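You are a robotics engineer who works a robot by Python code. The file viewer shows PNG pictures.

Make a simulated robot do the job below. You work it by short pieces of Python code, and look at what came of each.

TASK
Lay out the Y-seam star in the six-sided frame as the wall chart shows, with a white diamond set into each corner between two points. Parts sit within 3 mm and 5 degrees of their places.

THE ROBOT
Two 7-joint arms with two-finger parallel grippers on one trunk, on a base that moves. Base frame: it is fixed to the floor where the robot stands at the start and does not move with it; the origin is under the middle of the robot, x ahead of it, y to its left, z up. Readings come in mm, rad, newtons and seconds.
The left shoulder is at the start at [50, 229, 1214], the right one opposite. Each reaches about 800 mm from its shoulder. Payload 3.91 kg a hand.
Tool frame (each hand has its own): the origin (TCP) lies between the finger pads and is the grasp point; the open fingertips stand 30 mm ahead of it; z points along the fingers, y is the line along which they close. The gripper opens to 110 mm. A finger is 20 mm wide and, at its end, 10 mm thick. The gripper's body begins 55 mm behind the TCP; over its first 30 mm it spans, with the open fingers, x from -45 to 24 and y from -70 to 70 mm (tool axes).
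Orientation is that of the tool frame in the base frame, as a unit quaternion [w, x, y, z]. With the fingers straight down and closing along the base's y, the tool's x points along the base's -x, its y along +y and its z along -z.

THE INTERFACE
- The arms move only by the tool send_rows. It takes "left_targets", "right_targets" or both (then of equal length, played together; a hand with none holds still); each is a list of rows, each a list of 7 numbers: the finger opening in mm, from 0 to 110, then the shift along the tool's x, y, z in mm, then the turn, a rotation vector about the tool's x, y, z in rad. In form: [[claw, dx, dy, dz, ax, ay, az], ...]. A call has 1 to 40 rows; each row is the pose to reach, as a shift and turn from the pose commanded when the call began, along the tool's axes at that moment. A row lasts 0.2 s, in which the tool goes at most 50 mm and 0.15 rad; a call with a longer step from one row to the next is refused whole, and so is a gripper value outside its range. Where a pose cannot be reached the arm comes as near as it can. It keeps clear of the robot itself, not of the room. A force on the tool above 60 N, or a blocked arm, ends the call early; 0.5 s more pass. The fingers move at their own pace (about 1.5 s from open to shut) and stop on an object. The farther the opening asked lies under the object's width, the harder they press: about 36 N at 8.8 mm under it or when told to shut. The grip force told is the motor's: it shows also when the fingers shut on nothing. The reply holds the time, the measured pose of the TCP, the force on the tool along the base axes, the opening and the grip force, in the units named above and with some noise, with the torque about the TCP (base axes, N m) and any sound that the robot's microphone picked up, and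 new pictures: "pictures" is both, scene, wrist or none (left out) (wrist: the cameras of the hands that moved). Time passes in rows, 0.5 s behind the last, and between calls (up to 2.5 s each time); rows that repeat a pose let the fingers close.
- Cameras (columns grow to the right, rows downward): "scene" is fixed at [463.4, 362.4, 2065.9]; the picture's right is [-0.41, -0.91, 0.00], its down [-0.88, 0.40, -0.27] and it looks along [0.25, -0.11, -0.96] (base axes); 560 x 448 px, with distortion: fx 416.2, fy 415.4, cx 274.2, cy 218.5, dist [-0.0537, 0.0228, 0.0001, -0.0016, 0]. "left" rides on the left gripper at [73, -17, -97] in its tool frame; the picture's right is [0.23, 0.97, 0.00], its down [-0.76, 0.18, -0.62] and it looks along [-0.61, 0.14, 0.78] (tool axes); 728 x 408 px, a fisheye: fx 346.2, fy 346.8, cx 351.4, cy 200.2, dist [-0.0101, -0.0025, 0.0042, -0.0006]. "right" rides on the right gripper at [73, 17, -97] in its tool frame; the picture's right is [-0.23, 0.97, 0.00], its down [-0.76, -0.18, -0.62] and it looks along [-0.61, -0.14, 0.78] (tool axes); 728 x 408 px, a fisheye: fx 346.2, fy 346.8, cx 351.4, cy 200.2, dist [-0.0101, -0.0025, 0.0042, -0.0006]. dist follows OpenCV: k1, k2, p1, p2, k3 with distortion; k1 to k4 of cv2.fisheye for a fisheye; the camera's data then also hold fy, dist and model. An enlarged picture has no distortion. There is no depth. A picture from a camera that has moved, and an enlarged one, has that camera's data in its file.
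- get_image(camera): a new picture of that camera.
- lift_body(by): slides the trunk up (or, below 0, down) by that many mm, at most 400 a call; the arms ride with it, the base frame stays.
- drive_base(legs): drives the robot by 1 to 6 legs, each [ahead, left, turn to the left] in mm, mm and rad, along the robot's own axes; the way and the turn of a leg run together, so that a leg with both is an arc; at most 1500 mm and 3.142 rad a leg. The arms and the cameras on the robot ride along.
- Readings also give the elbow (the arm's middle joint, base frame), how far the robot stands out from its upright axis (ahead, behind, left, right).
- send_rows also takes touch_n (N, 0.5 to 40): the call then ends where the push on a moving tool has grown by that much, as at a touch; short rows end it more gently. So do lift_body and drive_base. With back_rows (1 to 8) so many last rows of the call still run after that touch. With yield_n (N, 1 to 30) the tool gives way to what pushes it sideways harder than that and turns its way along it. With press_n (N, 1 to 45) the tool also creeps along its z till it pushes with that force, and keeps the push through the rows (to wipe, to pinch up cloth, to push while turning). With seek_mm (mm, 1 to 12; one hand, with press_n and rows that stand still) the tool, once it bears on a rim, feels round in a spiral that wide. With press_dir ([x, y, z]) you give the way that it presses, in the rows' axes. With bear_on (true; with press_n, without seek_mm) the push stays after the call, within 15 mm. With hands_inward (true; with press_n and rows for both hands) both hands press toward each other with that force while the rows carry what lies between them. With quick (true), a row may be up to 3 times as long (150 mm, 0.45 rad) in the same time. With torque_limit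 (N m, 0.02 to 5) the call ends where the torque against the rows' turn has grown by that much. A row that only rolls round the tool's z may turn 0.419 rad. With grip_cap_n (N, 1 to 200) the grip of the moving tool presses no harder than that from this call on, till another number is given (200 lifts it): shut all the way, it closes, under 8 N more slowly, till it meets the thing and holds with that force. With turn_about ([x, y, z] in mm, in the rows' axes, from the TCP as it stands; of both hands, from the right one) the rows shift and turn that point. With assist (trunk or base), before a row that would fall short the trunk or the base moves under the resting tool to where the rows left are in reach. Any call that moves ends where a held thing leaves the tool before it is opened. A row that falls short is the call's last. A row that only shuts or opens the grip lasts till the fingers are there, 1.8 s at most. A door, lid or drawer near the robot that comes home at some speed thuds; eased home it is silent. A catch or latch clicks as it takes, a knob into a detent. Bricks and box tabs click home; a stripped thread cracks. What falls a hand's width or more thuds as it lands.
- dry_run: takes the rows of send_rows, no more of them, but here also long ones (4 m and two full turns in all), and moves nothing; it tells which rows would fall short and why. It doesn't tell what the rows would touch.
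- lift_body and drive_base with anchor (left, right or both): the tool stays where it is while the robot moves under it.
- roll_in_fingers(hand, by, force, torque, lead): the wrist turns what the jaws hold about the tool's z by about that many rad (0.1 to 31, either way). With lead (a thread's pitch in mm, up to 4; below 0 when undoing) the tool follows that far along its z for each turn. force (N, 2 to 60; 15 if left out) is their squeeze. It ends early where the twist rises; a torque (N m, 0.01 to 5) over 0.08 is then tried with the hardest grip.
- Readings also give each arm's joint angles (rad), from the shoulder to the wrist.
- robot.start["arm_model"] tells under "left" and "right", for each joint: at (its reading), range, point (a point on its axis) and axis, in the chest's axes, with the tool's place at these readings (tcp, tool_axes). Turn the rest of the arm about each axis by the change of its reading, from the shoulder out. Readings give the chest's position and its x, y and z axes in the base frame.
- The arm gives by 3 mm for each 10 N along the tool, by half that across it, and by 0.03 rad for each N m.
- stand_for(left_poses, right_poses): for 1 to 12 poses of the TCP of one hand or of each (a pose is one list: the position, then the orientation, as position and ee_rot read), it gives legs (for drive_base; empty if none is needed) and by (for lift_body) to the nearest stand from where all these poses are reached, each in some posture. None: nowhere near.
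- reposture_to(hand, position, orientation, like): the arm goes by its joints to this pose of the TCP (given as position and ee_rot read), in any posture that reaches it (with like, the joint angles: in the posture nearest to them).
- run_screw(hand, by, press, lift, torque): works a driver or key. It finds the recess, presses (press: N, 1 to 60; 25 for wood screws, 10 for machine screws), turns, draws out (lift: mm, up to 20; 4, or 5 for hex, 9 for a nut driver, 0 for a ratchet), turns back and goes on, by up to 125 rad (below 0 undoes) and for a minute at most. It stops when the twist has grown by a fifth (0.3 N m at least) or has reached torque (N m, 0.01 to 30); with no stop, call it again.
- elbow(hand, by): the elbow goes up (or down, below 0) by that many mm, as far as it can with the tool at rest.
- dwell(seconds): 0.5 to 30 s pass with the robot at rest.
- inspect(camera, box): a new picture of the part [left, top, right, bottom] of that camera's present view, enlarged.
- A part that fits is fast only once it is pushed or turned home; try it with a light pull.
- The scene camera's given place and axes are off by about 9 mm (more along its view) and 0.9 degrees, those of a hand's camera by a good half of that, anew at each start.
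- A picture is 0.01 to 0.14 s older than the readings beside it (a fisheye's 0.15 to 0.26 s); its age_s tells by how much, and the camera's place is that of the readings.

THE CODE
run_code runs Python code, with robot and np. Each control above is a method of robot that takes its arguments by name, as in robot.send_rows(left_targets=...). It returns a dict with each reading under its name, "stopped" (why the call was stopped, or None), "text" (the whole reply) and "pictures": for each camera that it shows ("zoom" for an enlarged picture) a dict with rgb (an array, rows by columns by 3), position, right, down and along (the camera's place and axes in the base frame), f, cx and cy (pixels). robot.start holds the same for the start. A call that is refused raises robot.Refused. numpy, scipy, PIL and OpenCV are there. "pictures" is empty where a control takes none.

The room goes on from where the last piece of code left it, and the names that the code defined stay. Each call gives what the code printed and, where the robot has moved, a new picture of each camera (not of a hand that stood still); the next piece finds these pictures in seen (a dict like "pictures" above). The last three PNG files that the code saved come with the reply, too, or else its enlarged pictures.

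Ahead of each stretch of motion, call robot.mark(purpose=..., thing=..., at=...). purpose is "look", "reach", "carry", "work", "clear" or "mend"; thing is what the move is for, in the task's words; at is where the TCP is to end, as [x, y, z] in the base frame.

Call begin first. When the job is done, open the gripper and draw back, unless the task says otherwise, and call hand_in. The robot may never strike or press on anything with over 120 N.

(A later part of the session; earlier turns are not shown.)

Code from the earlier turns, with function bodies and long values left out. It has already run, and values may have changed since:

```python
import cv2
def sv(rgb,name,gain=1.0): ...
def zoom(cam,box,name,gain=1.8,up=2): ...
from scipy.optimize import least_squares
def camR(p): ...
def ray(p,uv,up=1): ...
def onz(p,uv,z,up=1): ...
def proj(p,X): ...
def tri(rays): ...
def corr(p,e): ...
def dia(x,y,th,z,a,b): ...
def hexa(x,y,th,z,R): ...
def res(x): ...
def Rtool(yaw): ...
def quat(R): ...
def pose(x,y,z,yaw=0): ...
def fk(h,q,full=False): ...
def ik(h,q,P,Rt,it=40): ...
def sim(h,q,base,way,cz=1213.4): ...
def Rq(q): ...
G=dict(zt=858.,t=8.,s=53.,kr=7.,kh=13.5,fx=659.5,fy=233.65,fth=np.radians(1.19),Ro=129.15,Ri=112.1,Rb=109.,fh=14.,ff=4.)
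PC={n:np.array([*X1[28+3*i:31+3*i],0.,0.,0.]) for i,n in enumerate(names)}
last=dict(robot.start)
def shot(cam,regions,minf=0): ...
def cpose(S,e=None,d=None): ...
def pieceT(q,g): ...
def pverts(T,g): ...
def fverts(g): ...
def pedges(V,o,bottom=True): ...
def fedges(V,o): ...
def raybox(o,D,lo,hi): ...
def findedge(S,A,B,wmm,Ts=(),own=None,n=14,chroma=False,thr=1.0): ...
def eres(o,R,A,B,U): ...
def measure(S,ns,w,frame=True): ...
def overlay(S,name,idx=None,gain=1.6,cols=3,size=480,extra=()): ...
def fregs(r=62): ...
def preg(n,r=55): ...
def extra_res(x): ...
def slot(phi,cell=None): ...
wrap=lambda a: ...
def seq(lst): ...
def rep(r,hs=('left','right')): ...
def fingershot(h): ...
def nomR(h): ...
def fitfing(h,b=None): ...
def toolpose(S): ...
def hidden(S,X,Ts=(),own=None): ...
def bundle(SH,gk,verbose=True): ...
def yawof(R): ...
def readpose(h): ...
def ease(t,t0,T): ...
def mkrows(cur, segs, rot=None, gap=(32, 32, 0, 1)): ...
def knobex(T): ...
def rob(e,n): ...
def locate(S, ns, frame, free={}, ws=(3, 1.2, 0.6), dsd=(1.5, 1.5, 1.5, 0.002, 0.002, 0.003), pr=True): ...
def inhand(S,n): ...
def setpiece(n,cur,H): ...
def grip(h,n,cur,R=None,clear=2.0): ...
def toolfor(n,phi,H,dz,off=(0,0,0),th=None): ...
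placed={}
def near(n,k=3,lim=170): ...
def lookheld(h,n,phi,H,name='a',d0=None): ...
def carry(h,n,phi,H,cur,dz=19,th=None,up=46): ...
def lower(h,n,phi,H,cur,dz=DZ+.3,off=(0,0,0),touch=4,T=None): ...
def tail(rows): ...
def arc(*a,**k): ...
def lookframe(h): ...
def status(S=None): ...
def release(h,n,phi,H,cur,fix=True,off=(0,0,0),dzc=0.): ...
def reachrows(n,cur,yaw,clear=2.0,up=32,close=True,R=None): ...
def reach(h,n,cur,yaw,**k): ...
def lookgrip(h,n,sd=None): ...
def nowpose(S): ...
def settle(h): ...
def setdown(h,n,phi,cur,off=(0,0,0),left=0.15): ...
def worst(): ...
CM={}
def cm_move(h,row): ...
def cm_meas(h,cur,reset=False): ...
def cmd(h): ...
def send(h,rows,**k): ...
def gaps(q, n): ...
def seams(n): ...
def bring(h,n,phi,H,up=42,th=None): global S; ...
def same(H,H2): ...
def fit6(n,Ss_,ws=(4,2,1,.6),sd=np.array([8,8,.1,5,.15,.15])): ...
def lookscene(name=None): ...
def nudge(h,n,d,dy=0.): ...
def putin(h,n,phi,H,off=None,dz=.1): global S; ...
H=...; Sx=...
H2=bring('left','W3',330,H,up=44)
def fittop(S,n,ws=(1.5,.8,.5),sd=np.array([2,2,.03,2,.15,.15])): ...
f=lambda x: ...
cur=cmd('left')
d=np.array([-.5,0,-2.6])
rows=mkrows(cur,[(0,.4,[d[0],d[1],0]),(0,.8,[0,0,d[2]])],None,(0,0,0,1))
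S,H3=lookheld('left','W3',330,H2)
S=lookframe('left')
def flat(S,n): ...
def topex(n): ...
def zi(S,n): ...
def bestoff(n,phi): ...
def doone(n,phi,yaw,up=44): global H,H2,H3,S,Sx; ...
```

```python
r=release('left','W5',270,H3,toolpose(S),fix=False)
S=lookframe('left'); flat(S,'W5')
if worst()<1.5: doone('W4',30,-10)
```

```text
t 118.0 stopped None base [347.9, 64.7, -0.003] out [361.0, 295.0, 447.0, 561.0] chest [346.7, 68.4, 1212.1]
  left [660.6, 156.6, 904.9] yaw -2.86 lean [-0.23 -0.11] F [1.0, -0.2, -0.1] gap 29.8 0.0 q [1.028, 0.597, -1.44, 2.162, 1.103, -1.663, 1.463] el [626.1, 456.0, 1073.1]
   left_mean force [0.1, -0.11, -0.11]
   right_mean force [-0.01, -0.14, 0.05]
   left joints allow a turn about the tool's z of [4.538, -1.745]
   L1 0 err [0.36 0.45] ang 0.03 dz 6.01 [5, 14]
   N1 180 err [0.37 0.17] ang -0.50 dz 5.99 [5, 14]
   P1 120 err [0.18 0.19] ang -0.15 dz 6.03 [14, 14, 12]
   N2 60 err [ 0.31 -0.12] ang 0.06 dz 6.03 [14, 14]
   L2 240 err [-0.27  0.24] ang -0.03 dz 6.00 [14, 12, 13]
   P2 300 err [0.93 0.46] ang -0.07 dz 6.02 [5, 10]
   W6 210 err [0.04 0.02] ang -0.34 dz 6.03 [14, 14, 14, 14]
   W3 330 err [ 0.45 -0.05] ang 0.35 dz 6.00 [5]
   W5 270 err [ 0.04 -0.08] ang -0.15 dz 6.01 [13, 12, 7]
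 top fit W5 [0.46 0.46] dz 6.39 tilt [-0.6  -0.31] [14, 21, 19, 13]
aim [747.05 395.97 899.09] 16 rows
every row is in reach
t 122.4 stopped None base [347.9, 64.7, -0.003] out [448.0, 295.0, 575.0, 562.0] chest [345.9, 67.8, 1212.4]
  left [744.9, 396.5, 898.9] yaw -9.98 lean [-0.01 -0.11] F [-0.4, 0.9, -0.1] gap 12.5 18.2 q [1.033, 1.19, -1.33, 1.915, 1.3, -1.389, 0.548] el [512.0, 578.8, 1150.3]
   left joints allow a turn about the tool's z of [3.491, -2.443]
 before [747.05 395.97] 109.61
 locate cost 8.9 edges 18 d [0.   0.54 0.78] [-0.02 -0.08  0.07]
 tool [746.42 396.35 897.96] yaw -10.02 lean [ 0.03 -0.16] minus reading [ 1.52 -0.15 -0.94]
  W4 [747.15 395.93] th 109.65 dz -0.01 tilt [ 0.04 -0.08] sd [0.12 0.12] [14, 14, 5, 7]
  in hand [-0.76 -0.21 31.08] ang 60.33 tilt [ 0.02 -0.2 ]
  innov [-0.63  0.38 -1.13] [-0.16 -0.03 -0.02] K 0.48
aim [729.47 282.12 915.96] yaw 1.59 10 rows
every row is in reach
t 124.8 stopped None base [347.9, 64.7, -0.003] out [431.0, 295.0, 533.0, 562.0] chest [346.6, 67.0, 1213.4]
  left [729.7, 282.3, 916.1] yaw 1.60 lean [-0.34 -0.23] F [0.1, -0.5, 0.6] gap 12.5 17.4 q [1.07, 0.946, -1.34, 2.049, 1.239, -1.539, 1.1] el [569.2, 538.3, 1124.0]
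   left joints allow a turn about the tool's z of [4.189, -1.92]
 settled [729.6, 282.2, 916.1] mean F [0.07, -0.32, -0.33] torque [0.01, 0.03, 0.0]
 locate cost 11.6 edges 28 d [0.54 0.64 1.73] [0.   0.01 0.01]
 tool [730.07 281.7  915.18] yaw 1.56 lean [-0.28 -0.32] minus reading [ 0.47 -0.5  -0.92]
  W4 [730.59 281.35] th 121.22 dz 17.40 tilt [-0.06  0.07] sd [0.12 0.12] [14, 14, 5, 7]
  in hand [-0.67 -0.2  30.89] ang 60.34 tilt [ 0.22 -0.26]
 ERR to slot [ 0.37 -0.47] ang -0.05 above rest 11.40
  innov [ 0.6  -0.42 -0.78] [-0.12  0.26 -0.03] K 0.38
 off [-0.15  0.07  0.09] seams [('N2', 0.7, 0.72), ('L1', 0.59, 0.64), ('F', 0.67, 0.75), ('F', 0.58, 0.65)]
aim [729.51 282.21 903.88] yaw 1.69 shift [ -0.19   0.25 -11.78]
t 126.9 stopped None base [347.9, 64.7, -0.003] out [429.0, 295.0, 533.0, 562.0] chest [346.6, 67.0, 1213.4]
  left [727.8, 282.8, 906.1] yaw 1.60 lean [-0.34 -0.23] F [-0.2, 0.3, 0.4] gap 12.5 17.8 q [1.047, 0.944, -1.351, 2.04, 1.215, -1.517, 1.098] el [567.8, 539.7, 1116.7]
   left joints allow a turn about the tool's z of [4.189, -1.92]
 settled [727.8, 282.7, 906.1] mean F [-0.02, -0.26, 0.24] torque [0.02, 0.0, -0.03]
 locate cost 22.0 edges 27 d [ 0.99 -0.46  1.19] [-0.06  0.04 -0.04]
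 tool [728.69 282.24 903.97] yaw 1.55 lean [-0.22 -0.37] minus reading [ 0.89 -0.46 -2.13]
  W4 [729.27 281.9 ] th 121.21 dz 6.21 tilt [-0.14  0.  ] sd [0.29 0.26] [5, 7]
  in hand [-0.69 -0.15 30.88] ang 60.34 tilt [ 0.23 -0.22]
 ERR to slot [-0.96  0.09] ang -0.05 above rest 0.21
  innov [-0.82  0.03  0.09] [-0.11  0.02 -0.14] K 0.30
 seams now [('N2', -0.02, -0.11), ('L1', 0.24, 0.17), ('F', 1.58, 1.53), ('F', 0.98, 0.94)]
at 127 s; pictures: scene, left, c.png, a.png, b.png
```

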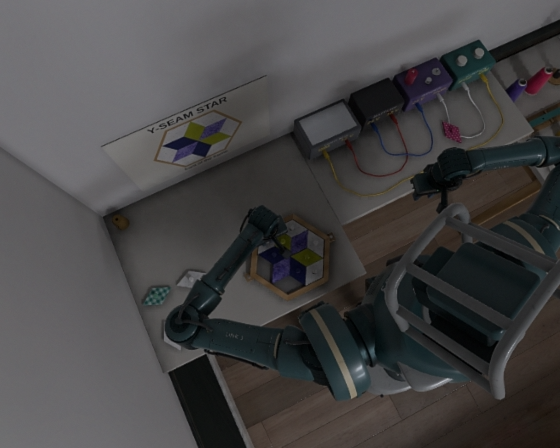

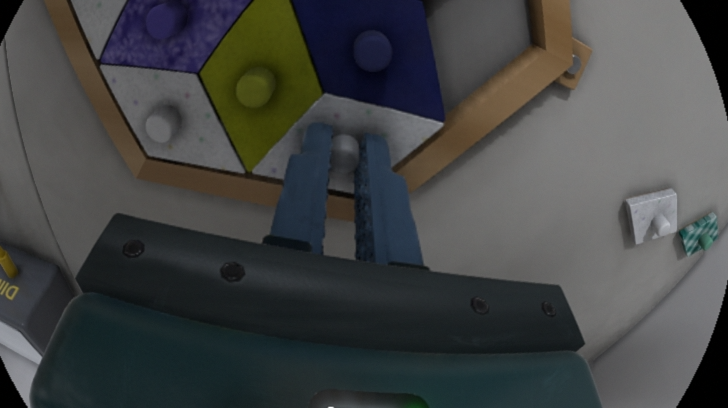

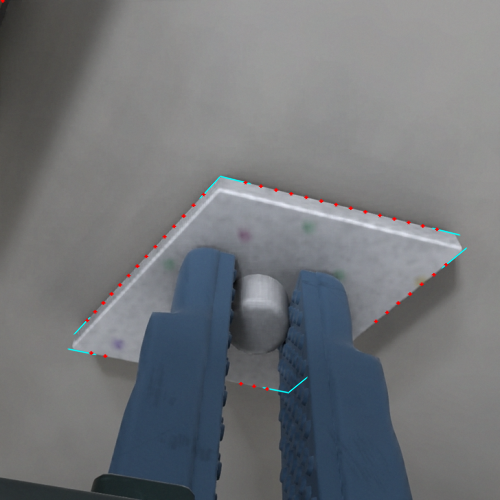

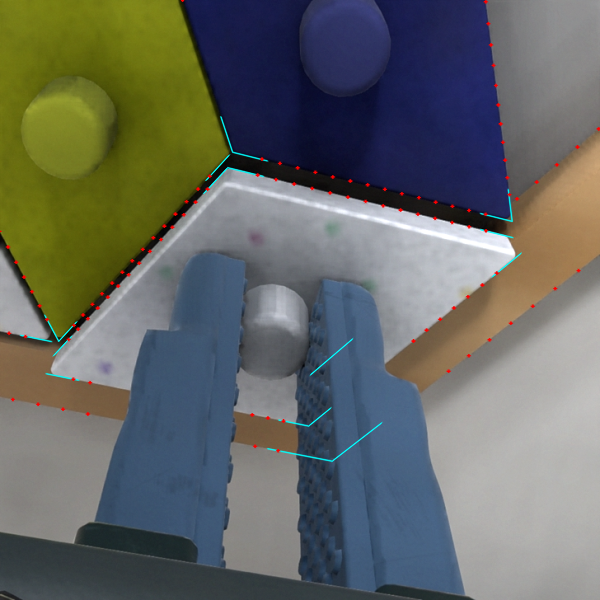

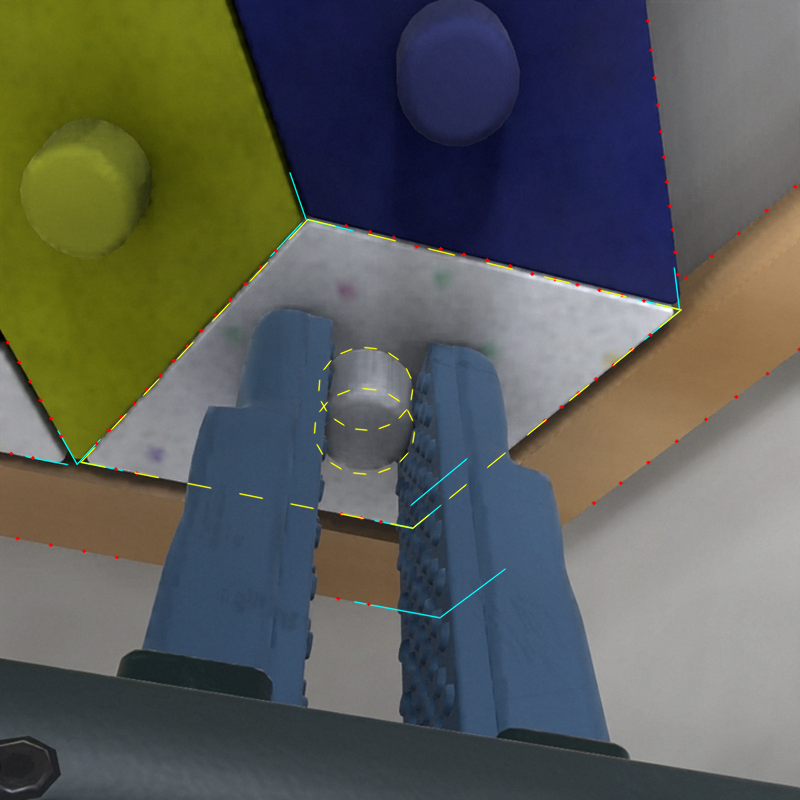

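```python
r=release('left','W4',30,H3,toolpose(S),fix=False)
S=lookframe('left'); flat(S,'W4')
if worst()<1.5:
    r=reach('left','W1',cmd('left'),87,clear=2.5)
    if r:
        S,H=lookgrip('left','W1'); cm_meas('left',toolpose(S)); overlay(S,'a',idx=[zi(S,'W1')],size=500,gain=1.5)
        Sx=lookscene(); Sx=lookscene('b')
```

```text
t 127.9 stopped None base [347.9, 64.7, -0.003] out [429.0, 295.0, 533.0, 562.0] chest [346.6, 67.0, 1213.4]
  left [727.8, 282.7, 906.0] yaw 1.60 lean [-0.34 -0.23] F [0.1, -0.4, 1.1] gap 29.9 0.1 q [1.047, 0.944, -1.351, 2.04, 1.215, -1.517, 1.098] el [567.8, 539.7, 1116.7]
   left_mean force [-0.4, 0.03, 0.12]
   right_mean force [-0.03, -0.22, -0.13]
   left joints allow a turn about the tool's z of [4.189, -1.92]
   L1 0 err [0.36 0.41] ang 0.06 dz 6.02 [3, 14, 14]
   N1 180 err [0.37 0.17] ang -0.50 dz 6.00 []
   P1 120 err [0.34 0.16] ang -0.21 dz 6.01 [6, 14, 11]
   N2 60 err [0.04 0.03] ang 0.02 dz 6.02 [14, 14, 14, 14]
   L2 240 err [-0.18  0.24] ang -0.12 dz 6.00 [14]
   P2 300 err [0.86 0.5 ] ang 0.09 dz 5.99 [14, 14, 14]
   W6 210 err [0.04 0.02] ang -0.34 dz 6.00 []
   W3 330 err [ 0.49 -0.09] ang 0.36 dz 6.01 [14, 14]
   W5 270 err [ 0.07 -0.14] ang -0.17 dz 6.02 [11]
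   W4 30 err [-0.82 -0.01] ang 0.02 dz 6.00 [6, 5]
 top fit W4 [-0.89  0.01] dz 6.04 tilt [-0.04 -0.16] [24, 5, 11, 8]
aim [594.37 634.4  899.39] 24 rows
every row is in reach
t 134.1 stopped None base [347.9, 64.7, -0.003] out [340.0, 295.0, 611.0, 562.0] chest [346.6, 67.0, 1213.3]
  left [592.8, 634.0, 901.5] yaw 87.08 lean [0.   0.16] F [-0.3, -0.8, -0.2] gap 12.7 18.3 q [0.902, 1.855, -1.484, 1.812, 1.62, -0.986, 1.468] el [343.5, 602.7, 1257.4]
   left joints allow a turn about the tool's z of [4.363, -1.396]
 before [594.37 634.4 ] 8.1
 locate cost 1.0 edges 4 d [-0.47 -0.89  1.59] [ 0.01 -0.01 -0.  ]
 tool [593.38 632.86 900.06] yaw 86.98 lean [0.06 0.12] minus reading [ 0.58 -1.14 -1.44]
  W1 [593.64 633.73] th 7.89 dz 0.07 tilt [0. 0.] sd [1.22 1.22] [5, 5, 14, 14]
  in hand [-0.81 -0.18 33.1 ] ang -100.91 tilt [-0.12 -0.06]
  innov [-0.99 -1.54  0.67] [ 0.12 -0.06 -0.02] K 0.59
   L1 0 err [0.29 0.34] ang 0.21 dz 6.02 [14, 14, 14]
   N1 180 err [0.39 0.11] ang -0.60 dz 6.00 [8, 14, 14, 14]
   P1 120 err [0.1  0.16] ang -0.25 dz 6.01 [14, 14, 14, 14]
   N2 60 err [-0.05 -0.01] ang -0.01 dz 6.02 [14, 9, 14, 14]
   L2 240 err [-0.17  0.31] ang 0.00 dz 6.00 [9, 14, 14]
   P2 300 err [1.12 0.5 ] ang -0.16 dz 6.00 [14, 14, 14]
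   W6 210 err [ 0.09 -0.09] ang -0.33 dz 6.00 [14, 14, 14, 14]
   W3 330 err [0.37 0.03] ang 0.41 dz 6.01 [6, 14, 14]
   W5 270 err [0.34 0.28] ang -0.31 dz 6.01 [14, 6, 14, 14]
   W4 30 err [-0.91 -0.06] ang 0.03 dz 6.00 [14, 14]
   L1 0 err [0.26 0.35] ang 0.29 dz 6.02 [14, 14, 14]
   N1 180 err [0.37 0.11] ang -0.70 dz 6.01 [8, 14, 14, 14]
   P1 120 err [0.02 0.2 ] ang -0.26 dz 6.01 [14, 14, 14, 14]
   N2 60 err [-0.11 -0.03] ang -0.01 dz 6.03 [14, 9, 14, 14]
   L2 240 err [-0.19  0.37] ang 0.07 dz 6.00 [10, 14, 14]
   P2 300 err [1.45 0.46] ang -0.38 dz 6.01 [14, 10, 14, 14]
   W6 210 err [ 0.09 -0.11] ang -0.33 dz 6.00 [14, 14, 14, 14]
   W3 330 err [0.34 0.01] ang 0.42 dz 6.01 [14, 14]
   W5 270 err [0.44 0.38] ang -0.36 dz 6.01 [14, 5, 14, 14]
   W4 30 err [-0.95 -0.05] ang 0.02 dz 6.00 [14, 14]
at 134 s; pictures: scene, left, a.png, b.png
```

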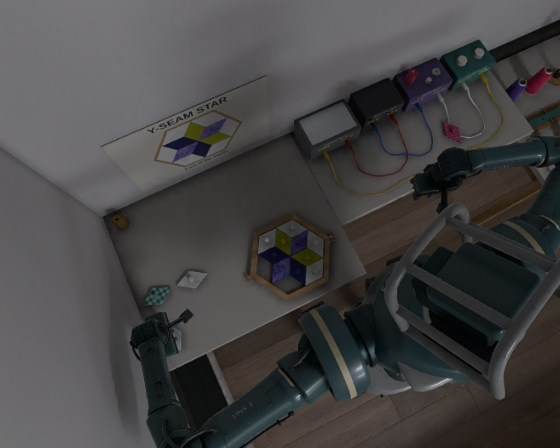

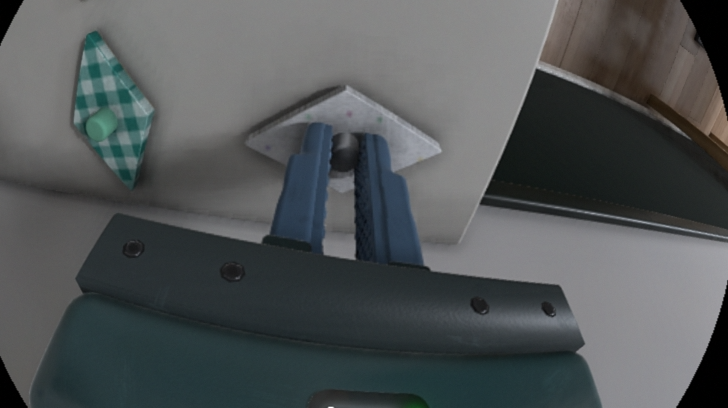

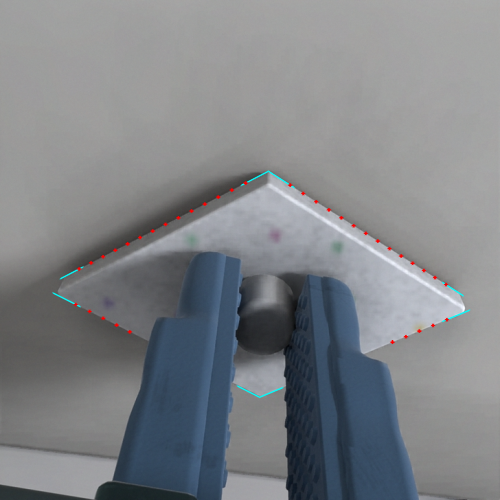

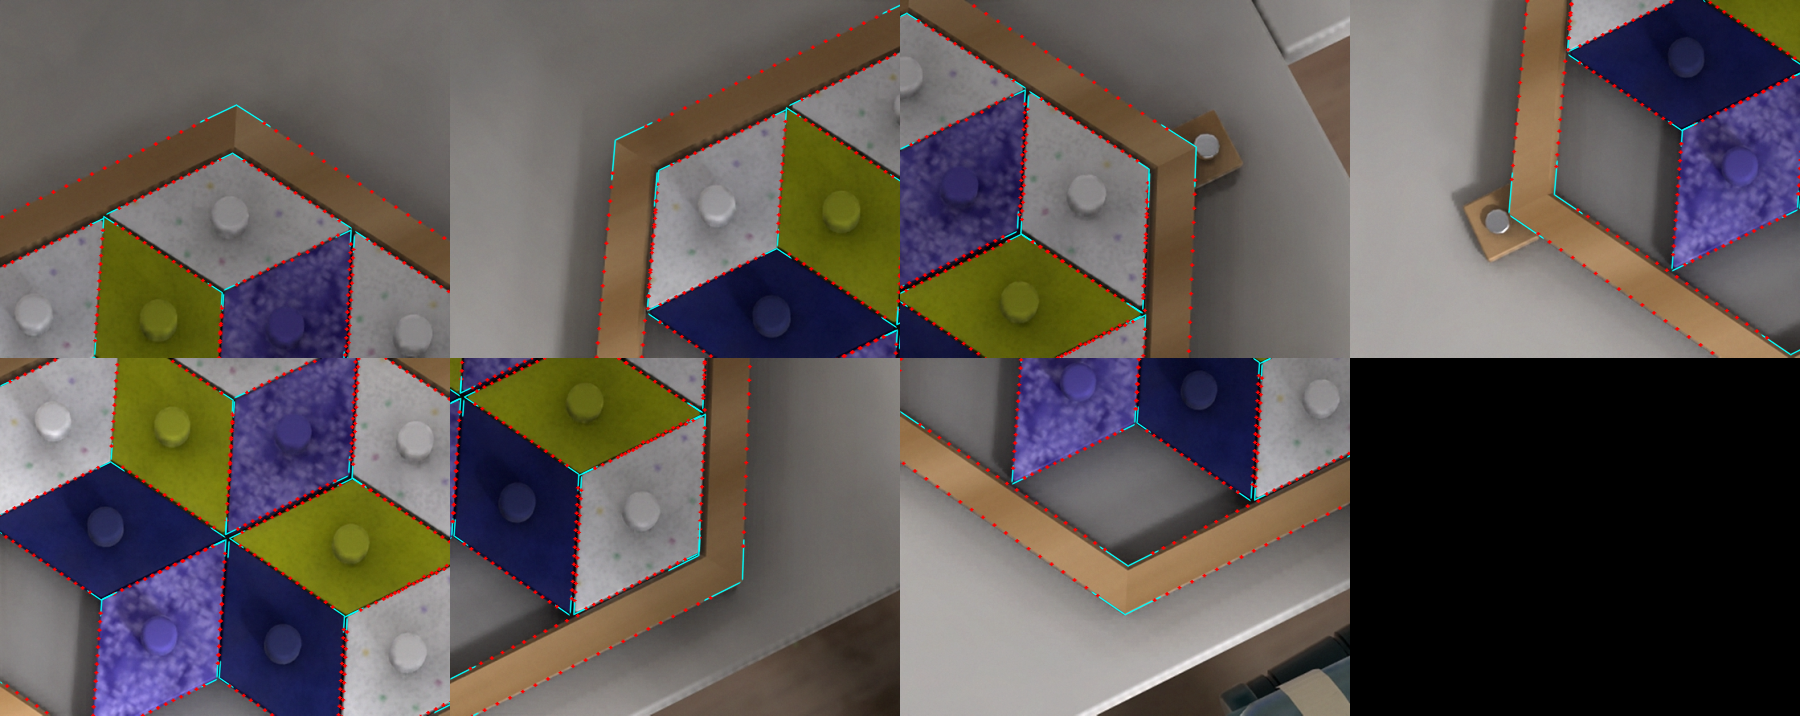

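```python
PC['P2'][:2]=slot(300)[:2]+[.88,.47]; PC['P2'][2]+=np.radians(.35)
H2=bring('left','W1',90,H,up=44); H3=None
if same(H,H2):
    H3=putin('left','W1',90,H2); overlay(S,'b',idx=[zi(S,'W1')],size=800,gain=1.6,extra=knobex(pieceT(PC['W1'],G))+topex('W1'))
```

```text
aim [657.29 320.78 917.99] yaw 80.36 18 rows
every row is in reach
t 137.8 stopped None base [347.9, 64.7, -0.003] out [370.0, 295.0, 573.0, 561.0] chest [346.5, 68.2, 1212.3]
  left [656.8, 321.1, 918.6] yaw 80.34 lean [-0.07  0.09] F [-0.7, -0.9, 0.0] gap 12.6 18.2 q [0.948, 1.196, -1.302, 2.314, 1.194, -1.491, 2.505] el [504.8, 576.5, 1143.1]
   left joints allow a turn about the tool's z of [5.585, -0.524]
 settled [656.8, 321.0, 918.9] mean F [-0.21, 0.47, -0.06] torque [-0.02, 0.0, 0.04]
 locate cost 15.3 edges 27 d [-0.18 -0.33  1.15] [-0.02 -0.12  0.01]
 tool [657.45 320.71 917.97] yaw 80.33 lean [0.13 0.05] minus reading [ 0.65 -0.29 -0.93]
  W1 [657.8  321.43] th 1.23 dz 18.08 tilt [-0.05 -0.1 ] sd [0.14 0.12] [5, 5, 14, 14]
  in hand [-0.73 -0.16 33.01] ang -100.90 tilt [-0.11 -0.01]
 ERR to slot [ 0.15 -0.18] ang -0.04 above rest 12.08
  innov [ 0.16 -0.07 -0.01] [-0.06 -0.05 -0.03] K 0.58
 off [ 0.11 -0.26 -0.1 ] seams [('P1', 0.72, 0.85), ('N2', 0.89, 0.8), ('F', 0.83, 0.74), ('F', 0.89, 0.8)]
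aim [657.46 320.6  905.99] yaw 80.26 shift [  0.08  -0.14 -11.98]
t 139.9 stopped None base [347.9, 64.7, -0.003] out [370.0, 295.0, 573.0, 561.0] chest [346.5, 68.2, 1212.3]
  left [656.9, 320.4, 908.5] yaw 80.34 lean [-0.07  0.09] F [-0.1, -0.2, 0.2] gap 12.6 18.3 q [0.923, 1.189, -1.316, 2.299, 1.162, -1.466, 2.501] el [502.9, 575.6, 1136.4]
   left joints allow a turn about the tool's z of [5.585, -0.524]
 settled [656.8, 320.4, 908.5] mean F [-0.14, -0.15, -0.31] torque [0.01, 0.03, 0.0]
 locate cost 17.5 edges 28 d [-0.82 -0.39  1.55] [-0.07 -0.13 -0.07]
 tool [657.61 321.05 906.3 ] yaw 80.35 lean [0.11 0.11] minus reading [ 0.81  0.65 -2.2 ]
  W1 [657.95 321.79] th 1.25 dz 6.39 tilt [-0.01 -0.13] sd [0.56 0.24] [5, 5]
  in hand [-0.71 -0.16 33.02] ang -100.89 tilt [-0.12  0.04]
 ERR to slot [0.31 0.18] ang -0.02 above rest 0.39
  innov [0.14 0.45 0.3 ] [ 0.   -0.08  0.09] K 0.39
 seams now [('F', 0.29, 0.28), ('F', 0.6, 0.58), ('P1', 1.14, 1.34), ('N2', 1.14, 1.13)]
at 140 s; pictures: scene, left, a.png, b.png
```

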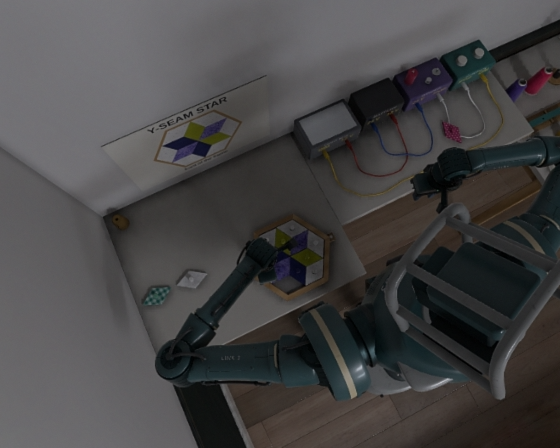

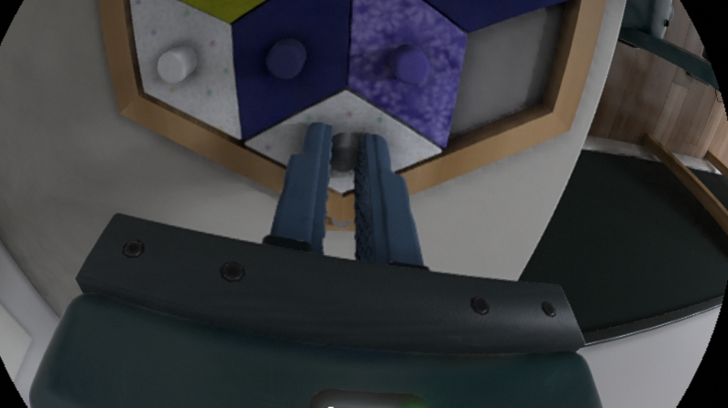

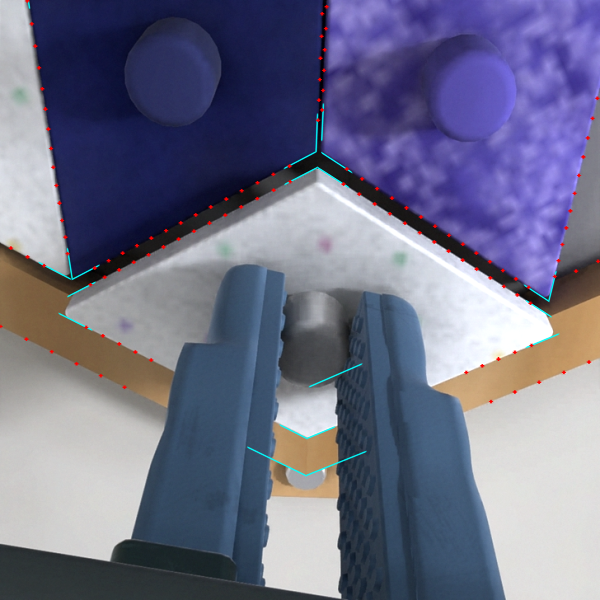

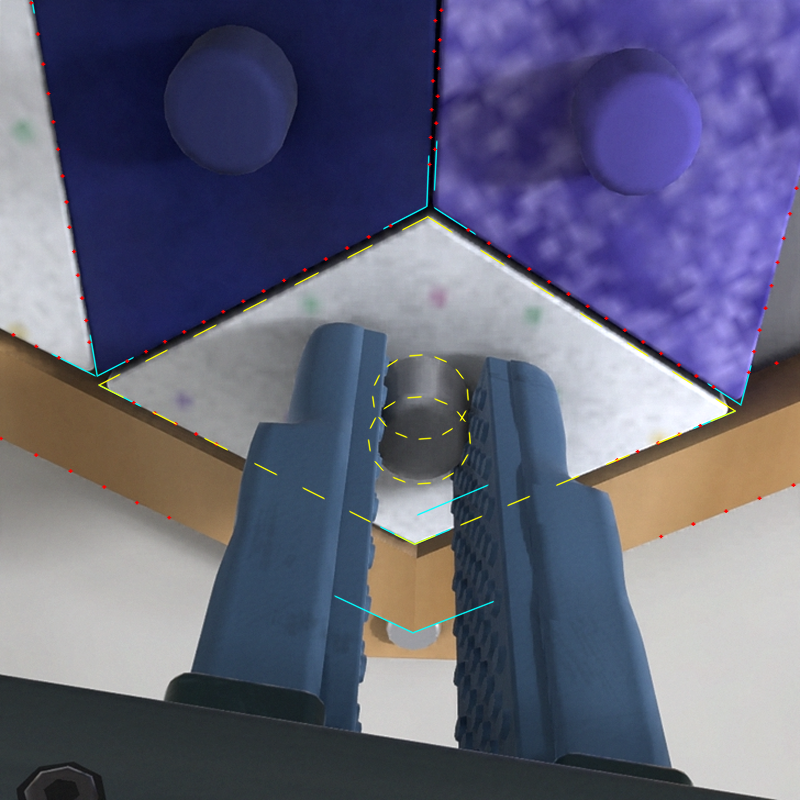

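```python
r=release('left','W1',90,H3,toolpose(S),fix=False)
S=lookframe('left'); flat(S,'W1')
if worst()<1.6:
    r=reach('left','W2',cmd('left'),62,clear=2.3)
    if r:
        S,H=lookgrip('left','W2'); cm_meas('left',toolpose(S)); overlay(S,'a',idx=[zi(S,'W2')],size=500,gain=1.5)
        P,R=toolfor('W2',150,H,18); rows=arc(cmd('left'),P,R,G['zt']+G['t']+32+36,(0,0,0,1)); print(robot.dry_run(left_targets=rows)['text'])
        sim('left',last['left_joint angles'],(346,67,0),[(718,525,954,62),(587,279,945,36),(587,279,905,36)],cz=1213+55)
```

```text
t 141.0 stopped None base [347.9, 64.7, -0.003] out [370.0, 295.0, 573.0, 561.0] chest [346.5, 68.2, 1212.3]
  left [656.8, 320.4, 908.5] yaw 80.34 lean [-0.07  0.09] F [-0.3, 0.2, 1.0] gap 29.8 0.2 q [0.923, 1.189, -1.316, 2.299, 1.162, -1.466, 2.501] el [502.9, 575.6, 1136.4]
   left_mean force [-0.24, -0.11, 0.08]
   right_mean force [-0.23, 0.09, 0.29]
   left joints allow a turn about the tool's z of [5.585, -0.524]
   L1 0 err [0.25 0.45] ang 0.13 dz 6.01 [14, 14, 5, 3]
   N1 180 err [0.37 0.16] ang -0.64 dz 6.02 [13, 14, 14, 4]
   P1 120 err [0.19 0.16] ang -0.19 dz 6.02 [14, 14, 14, 14]
   N2 60 err [-0.16 -0.02] ang 0.04 dz 6.06 [13, 14, 14, 14]
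   L2 240 err [-0.15  0.3 ] ang -0.02 dz 6.00 [10]
   P2 300 err [0.88 0.47] ang -0.03 dz 6.00 []
   W6 210 err [ 0.05 -0.11] ang -0.31 dz 6.01 [9]
   W3 330 err [0.34 0.01] ang 0.42 dz 6.00 []
   W5 270 err [0.44 0.38] ang -0.36 dz 6.00 []
   W4 30 err [-0.92  0.03] ang 0.01 dz 6.01 [14, 14]
   W1 90 err [0.3  0.47] ang 0.04 dz 6.00 [6, 6]
 top fit W1 [0.12 0.14] dz 6.43 tilt [-0.02 -0.6 ] [9, 10, 24, 20]
aim [718.14 525.27 899.19] 15 rows
every row is in reach
t 145.1 stopped None base [347.9, 64.7, -0.003] out [433.0, 295.0, 592.0, 561.0] chest [346.5, 68.2, 1212.3]
  left [716.2, 526.2, 901.0] yaw 62.42 lean [-0.16  0.04] F [0.2, 0.1, 0.2] gap 12.6 18.8 q [0.888, 1.454, -1.223, 1.787, 1.421, -1.267, 1.428] el [442.9, 602.9, 1183.9]
   left joints allow a turn about the tool's z of [4.363, -1.571]
 before [718.14 525.27] 86.85
 locate cost 0.3 edges 3 d [-0.48 -0.2   0.35] [ 0.   -0.01 -0.  ]
 tool [717.34 525.86 899.88] yaw 62.24 lean [-0.1  0. ] minus reading [ 1.14 -0.34 -1.12]
  W2 [717.28 525.37] th 86.61 dz 0.02 tilt [ 0.01 -0.01] sd [1.22 1.22] [14, 14, 3]
  in hand [ 0.44 -0.24 32.97] ang 155.63 tilt [0.06 0.09]
  innov [-0.8   0.59  0.69] [0.   0.1  0.24] K 0.45
left hand would fall short: row 11, 12, 13, 14, 15, 16 (row 11: joint 4 at its end (1 is at the shoulder); short by 17.0 mm and 0.017 rad; the last pose is in reach with the trunk moved by 50.0 mm; with assist the robot looks for a place from which the rows are in reach)
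[718. 525. 954.  62.] err 0.0 q [ 0.89  1.45 -1.22  1.78  1.42 -1.26  1.42] elbow [ 443.  602. 1238.] maxy 602
[587. 279. 945.  36.] err 1.7 q [ 0.79  1.12 -1.39  2.48  0.96 -1.51  1.98] elbow [ 507.  567. 1164.] maxy 603
[587. 279. 905.  36.] err 0.0 q [ 0.72  1.1  -1.45  2.4   0.84 -1.43  1.96] elbow [ 504.  563. 1150.] maxy 567
at 145 s; pictures: scene, left, a.png
```

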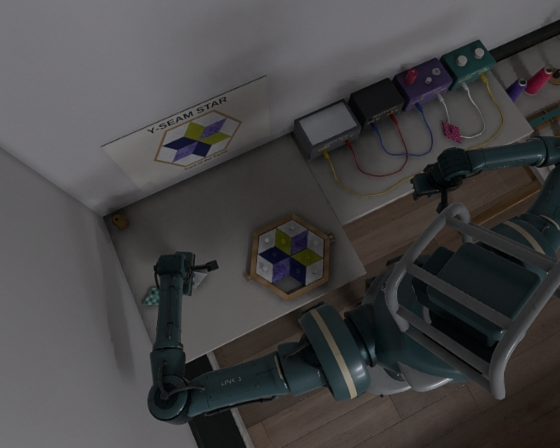

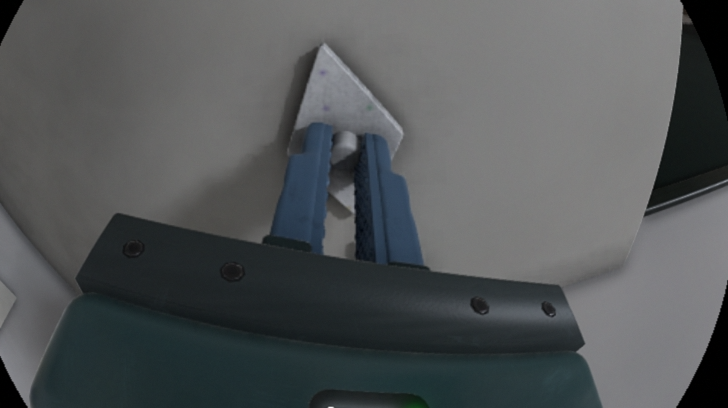

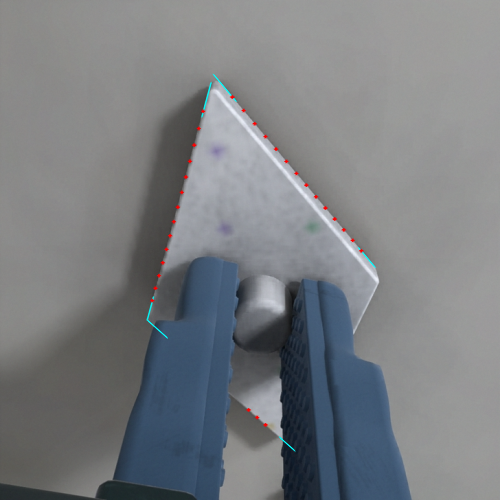

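```python
P,R=toolfor('W2',150,H,18); p0=readpose('left')[0]
robot.mark(purpose='carry',thing='white diamond',at=[float(P[0]),float(P[1]),float(P[2]-12)])
r=robot.lift_body(by=64); rep(r)
CM['left'][0]=CM['left'][0]+readpose('left')[0]-p0; CM['left'][2]+=.8
cur=cmd('left'); d=P-cur[0]
rows=tail(mkrows(cur,[(0,2.2,[d[0],d[1],0]),(0,1.6,[0,0,d[2]+18]),(1.8,.8,[0,0,-18])],(0,2.2,R),(0,0,0,1)))
dr=robot.dry_run(left_targets=rows); print(dr['text'],d); H2=H3=None
if 'would fall short' not in dr['text'] and r['stopped'] is None:
    r=send('left',rows); settle('left'); S,H2=lookheld('left','W2',150,H); cm_meas('left',toolpose(S)); overlay(S,'a',idx=[zi(S,'W2')],size=600,gain=1.6)
    if same(H,H2) and np.linalg.norm(PC['W2'][:2]-slot(150)[:2])<2.5:
        H3=putin('left','W2',150,H2); overlay(S,'b',idx=[zi(S,'W2')],size=800,gain=1.6,extra=knobex(pieceT(PC['W2'],G))+topex('W2'))
```

```text
t 146.4 stopped None base [347.9, 64.7, -0.003] out [432.0, 295.0, 592.0, 561.0] chest [346.5, 66.9, 1278.2]
  left [715.8, 525.4, 963.5] yaw 62.42 lean [-0.16  0.04] F [0.1, 0.2, -0.3] gap 12.6 18.9 q [0.935, 1.454, -1.281, 1.785, 1.424, -1.255, 1.429] el [442.8, 603.1, 1248.7]
  right [640.5, -151.0, 1075.7] yaw -14.48 lean [0.13 0.1 ] F [-1.1, -0.4, -0.5] gap 29.6 0.0 q [1.424, 1.147, -1.466, 2.456, -1.634, 1.595, -1.58] el [542.7, -435.5, 1259.8]
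every row is in reach [-130.22 -245.66  -44.14]
t 149.5 stopped None base [347.9, 64.7, -0.003] out [340.0, 295.0, 555.0, 562.0] chest [345.2, 69.1, 1276.4]
  left [586.5, 279.3, 920.5] yaw 36.98 lean [-0.22 -0.07] F [-0.6, -1.2, 0.1] gap 12.6 18.4 q [0.78, 1.101, -1.491, 2.414, 0.866, -1.428, 1.995] el [507.7, 562.9, 1169.4]
   left joints allow a turn about the tool's z of [5.411, -1.047]
 settled [586.6, 279.2, 920.6] mean F [0.25, 0.09, -0.41] torque [-0.02, -0.01, 0.01]
 locate cost 23.2 edges 28 d [-0.69 -0.47  0.78] [-0.07  0.06 -0.03]
 tool [587.96 279.24 919.05] yaw 37.06 lean [-0.2  -0.09] minus reading [ 1.36  0.04 -1.55]
  W2 [587.62 278.63] th 61.40 dz 19.29 tilt [ 0.17 -0.17] sd [0.13 0.13] [14, 14, 3]
  in hand [ 0.52 -0.31 32.88] ang 155.66 tilt [0.44 0.01]
 ERR to slot [ 0.73 -0.02] ang 0.13 above rest 13.29
  innov [0.81 0.16 1.19] [-0.13  0.09  0.17] K 0.84
 off [ 0.41 -0.04 -0.24] seams [('N1', 0.72, 1.06), ('P1', 0.97, 0.92), ('F', 0.99, 0.79), ('F', 1.04, 0.84)]
aim [587.74 279.32 905.86] yaw 36.69 shift [ -0.09   0.11 -12.99]
t 151.6 stopped None base [347.9, 64.7, -0.003] out [341.0, 295.0, 553.0, 562.0] chest [345.3, 69.0, 1276.4]
  left [586.5, 279.8, 907.8] yaw 36.47 lean [-0.58 -0.07] F [0.6, -0.8, 0.1] gap 12.6 18.3 q [0.759, 1.089, -1.503, 2.382, 0.843, -1.407, 1.977] el [508.5, 563.8, 1162.5]
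   left joints allow a turn about the tool's z of [5.411, -1.047]
 settled [586.6, 279.9, 907.9] mean F [-0.35, -0.15, 0.02] torque [0.01, 0.0, 0.01]
 locate cost 20.3 edges 26 d [-0.06 -0.25  1.26] [-0.03  0.07  0.03]
 tool [587.49 279.56 906.62] yaw 36.52 lean [-0.56  0.03] minus reading [ 0.89 -0.34 -1.28]
  W2 [587.53 279.53] th 61.27 dz 6.69 tilt [-0.26  0.54] sd [0.15 0.14] [14, 13, 3]
  in hand [-0.27 -0.25 33.04] ang 155.25 tilt [-0.16  0.23]
 ERR to slot [0.64 0.88] ang 0.01 above rest 0.69
  innov [-0.25  0.23  0.76] [ 0.28  0.19 -0.16] K 0.47
 seams now [('F', 0.16, 0.17), ('F', 1.25, 1.26), ('N1', 1.23, 1.77), ('P1', 0.67, 0.83)]
at 152 s; pictures: scene, right, left, a.png, b.png
```

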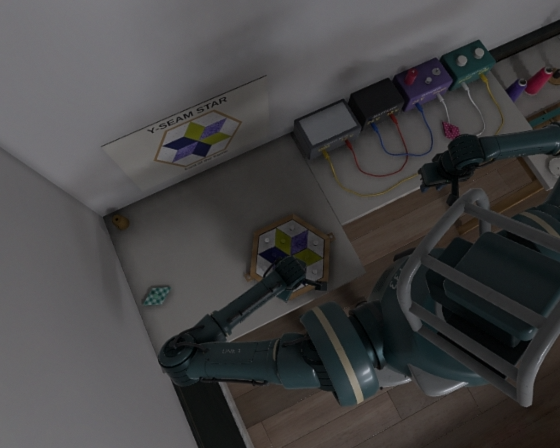

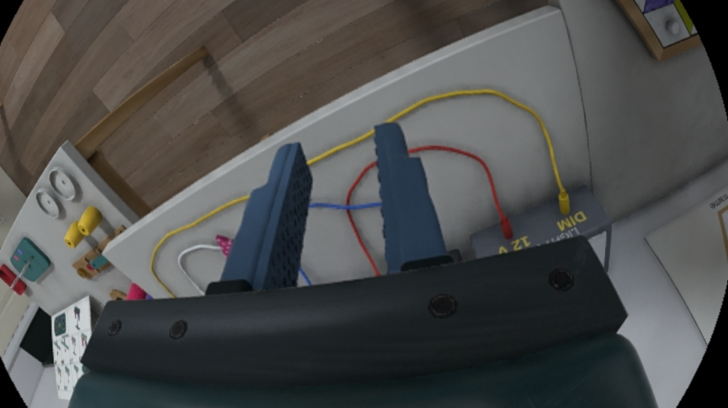

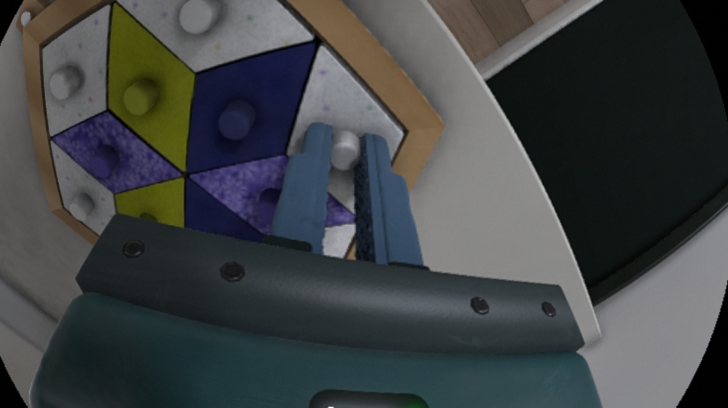

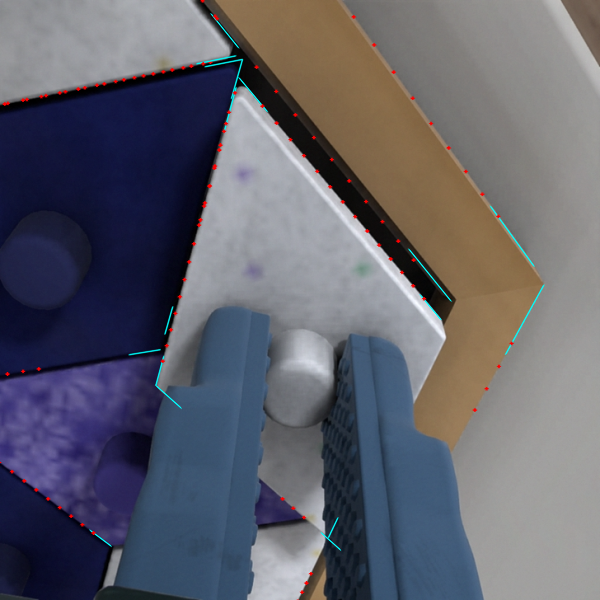

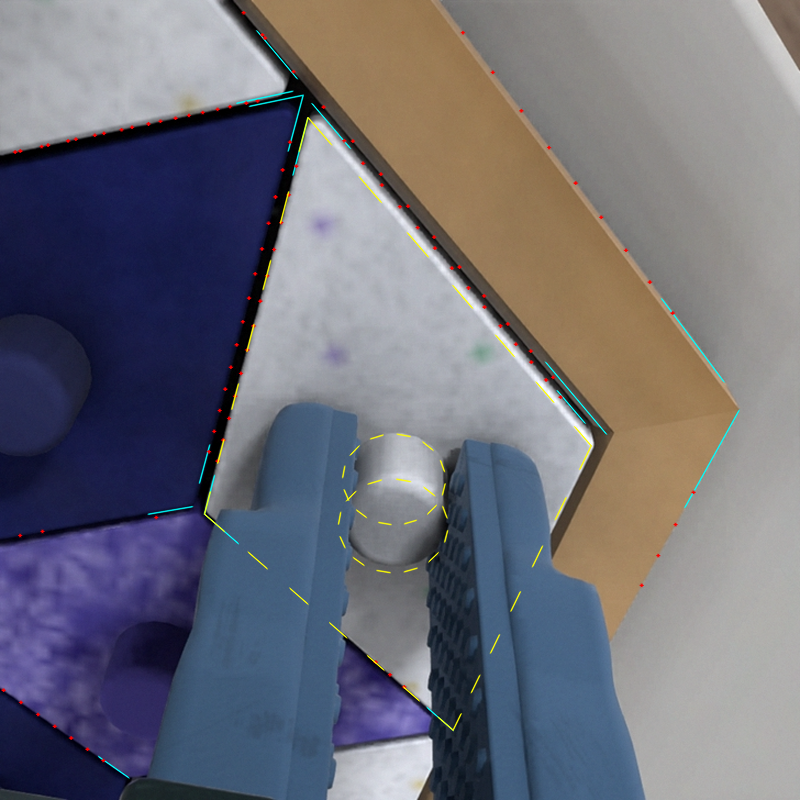

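```python
r=release('left','W2',150,H3,toolpose(S),fix=False)
PC['W2'][:2]-=[.4,.5]
S=lookframe('left'); flat(S,'W2')
cur=cmd('left'); PE=np.array([640,470,1030.]); d=PE-cur[0]
rows=mkrows(cur,[(0,.8,[0,0,32]),(.55,1.9,[d[0],d[1],0]),(.9,1.55,[0,0,d[2]-32])],(.55,1.9,Rtool(10)),(30,110,1.1,1))
dr=robot.dry_run(left_targets=rows); print(dr['text'])
if 'would fall short' not in dr['text'] and worst()<2:
    robot.mark(purpose='clear',thing='white diamond',at=[float(v) for v in PE]); r=send('left',rows); settle('left')
    zoom('scene',[235,200,350,312],'a',1.9,2)
    SL=shot('left',fregs(65)+[(G['fx'],G['fy'],873,135)]); sv(cv2.resize(SL['zs'][-1]['rgb'],None,fx=1.5,fy=1.5,interpolation=cv2.INTER_CUBIC),'b.png',1.6)
```

```text
t 152.9 stopped None base [347.9, 64.7, -0.003] out [340.0, 295.0, 553.0, 562.0] chest [345.2, 69.1, 1276.4]
  left [586.6, 280.0, 908.0] yaw 36.47 lean [-0.47 -0.03] F [-0.2, 0.7, -0.3] gap 29.5 0.1 q [0.759, 1.089, -1.503, 2.382, 0.843, -1.407, 1.977] el [508.5, 563.8, 1162.5]
   left_mean force [0.02, 0.05, -0.15]
   right_mean force [0.06, -0.09, 0.18]
   left joints allow a turn about the tool's z of [5.411, -1.047]
   L1 0 err [0.25 0.45] ang 0.13 dz 6.00 []
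   N1 180 err [0.2 0.1] ang -0.52 dz 6.00 [10, 10, 3, 14]
   P1 120 err [0.21 0.16] ang -0.20 dz 6.00 [8, 9]
   N2 60 err [-0.12 -0.08] ang 0.11 dz 6.01 [9]
   L2 240 err [-0.25  0.3 ] ang -0.11 dz 5.98 [14, 14]
   P2 300 err [0.83 0.42] ang -0.01 dz 5.99 [12, 14]
   W6 210 err [0.03 0.05] ang -0.38 dz 6.02 [14, 14, 14, 14]
   W3 330 err [ 0.37 -0.03] ang 0.43 dz 6.01 [9]
   W5 270 err [0.67 0.45] ang -0.16 dz 6.07 [14, 14, 14]
   W4 30 err [-0.92  0.03] ang 0.01 dz 6.00 []
   W1 90 err [0.37 0.36] ang 0.15 dz 5.99 [6]
   W2 150 err [0.13 0.61] ang -0.13 dz 6.01 [14, 9, 11]
 top fit W2 [-0.08  0.49] dz 6.00 tilt [ 0.05 -0.99] [4, 24, 16, 19]
every row is in reach
t 155.8 stopped None base [347.9, 64.7, -0.003] out [340.0, 295.0, 601.0, 562.0] chest [345.1, 69.1, 1276.4]
  left [637.4, 470.0, 1031.6] yaw 10.10 lean [0.09 0.24] F [-0.2, 0.1, -0.3] gap 109.5 0.2 q [0.974, 1.705, -1.227, 2.239, 1.471, -1.328, 0.735] el [380.5, 605.6, 1294.6]
   left joints allow a turn about the tool's z of [3.665, -2.269]
 settled [637.3, 469.6, 1031.3] mean F [0.02, 0.01, 0.17] torque [0.01, -0.01, 0.03]
a 3.95 times; it has an f, cx and cy of its own 1644.5 206.9 73.5 (445, 560, 3)
at 156 s; pictures: scene, left, a.png, b.png
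```

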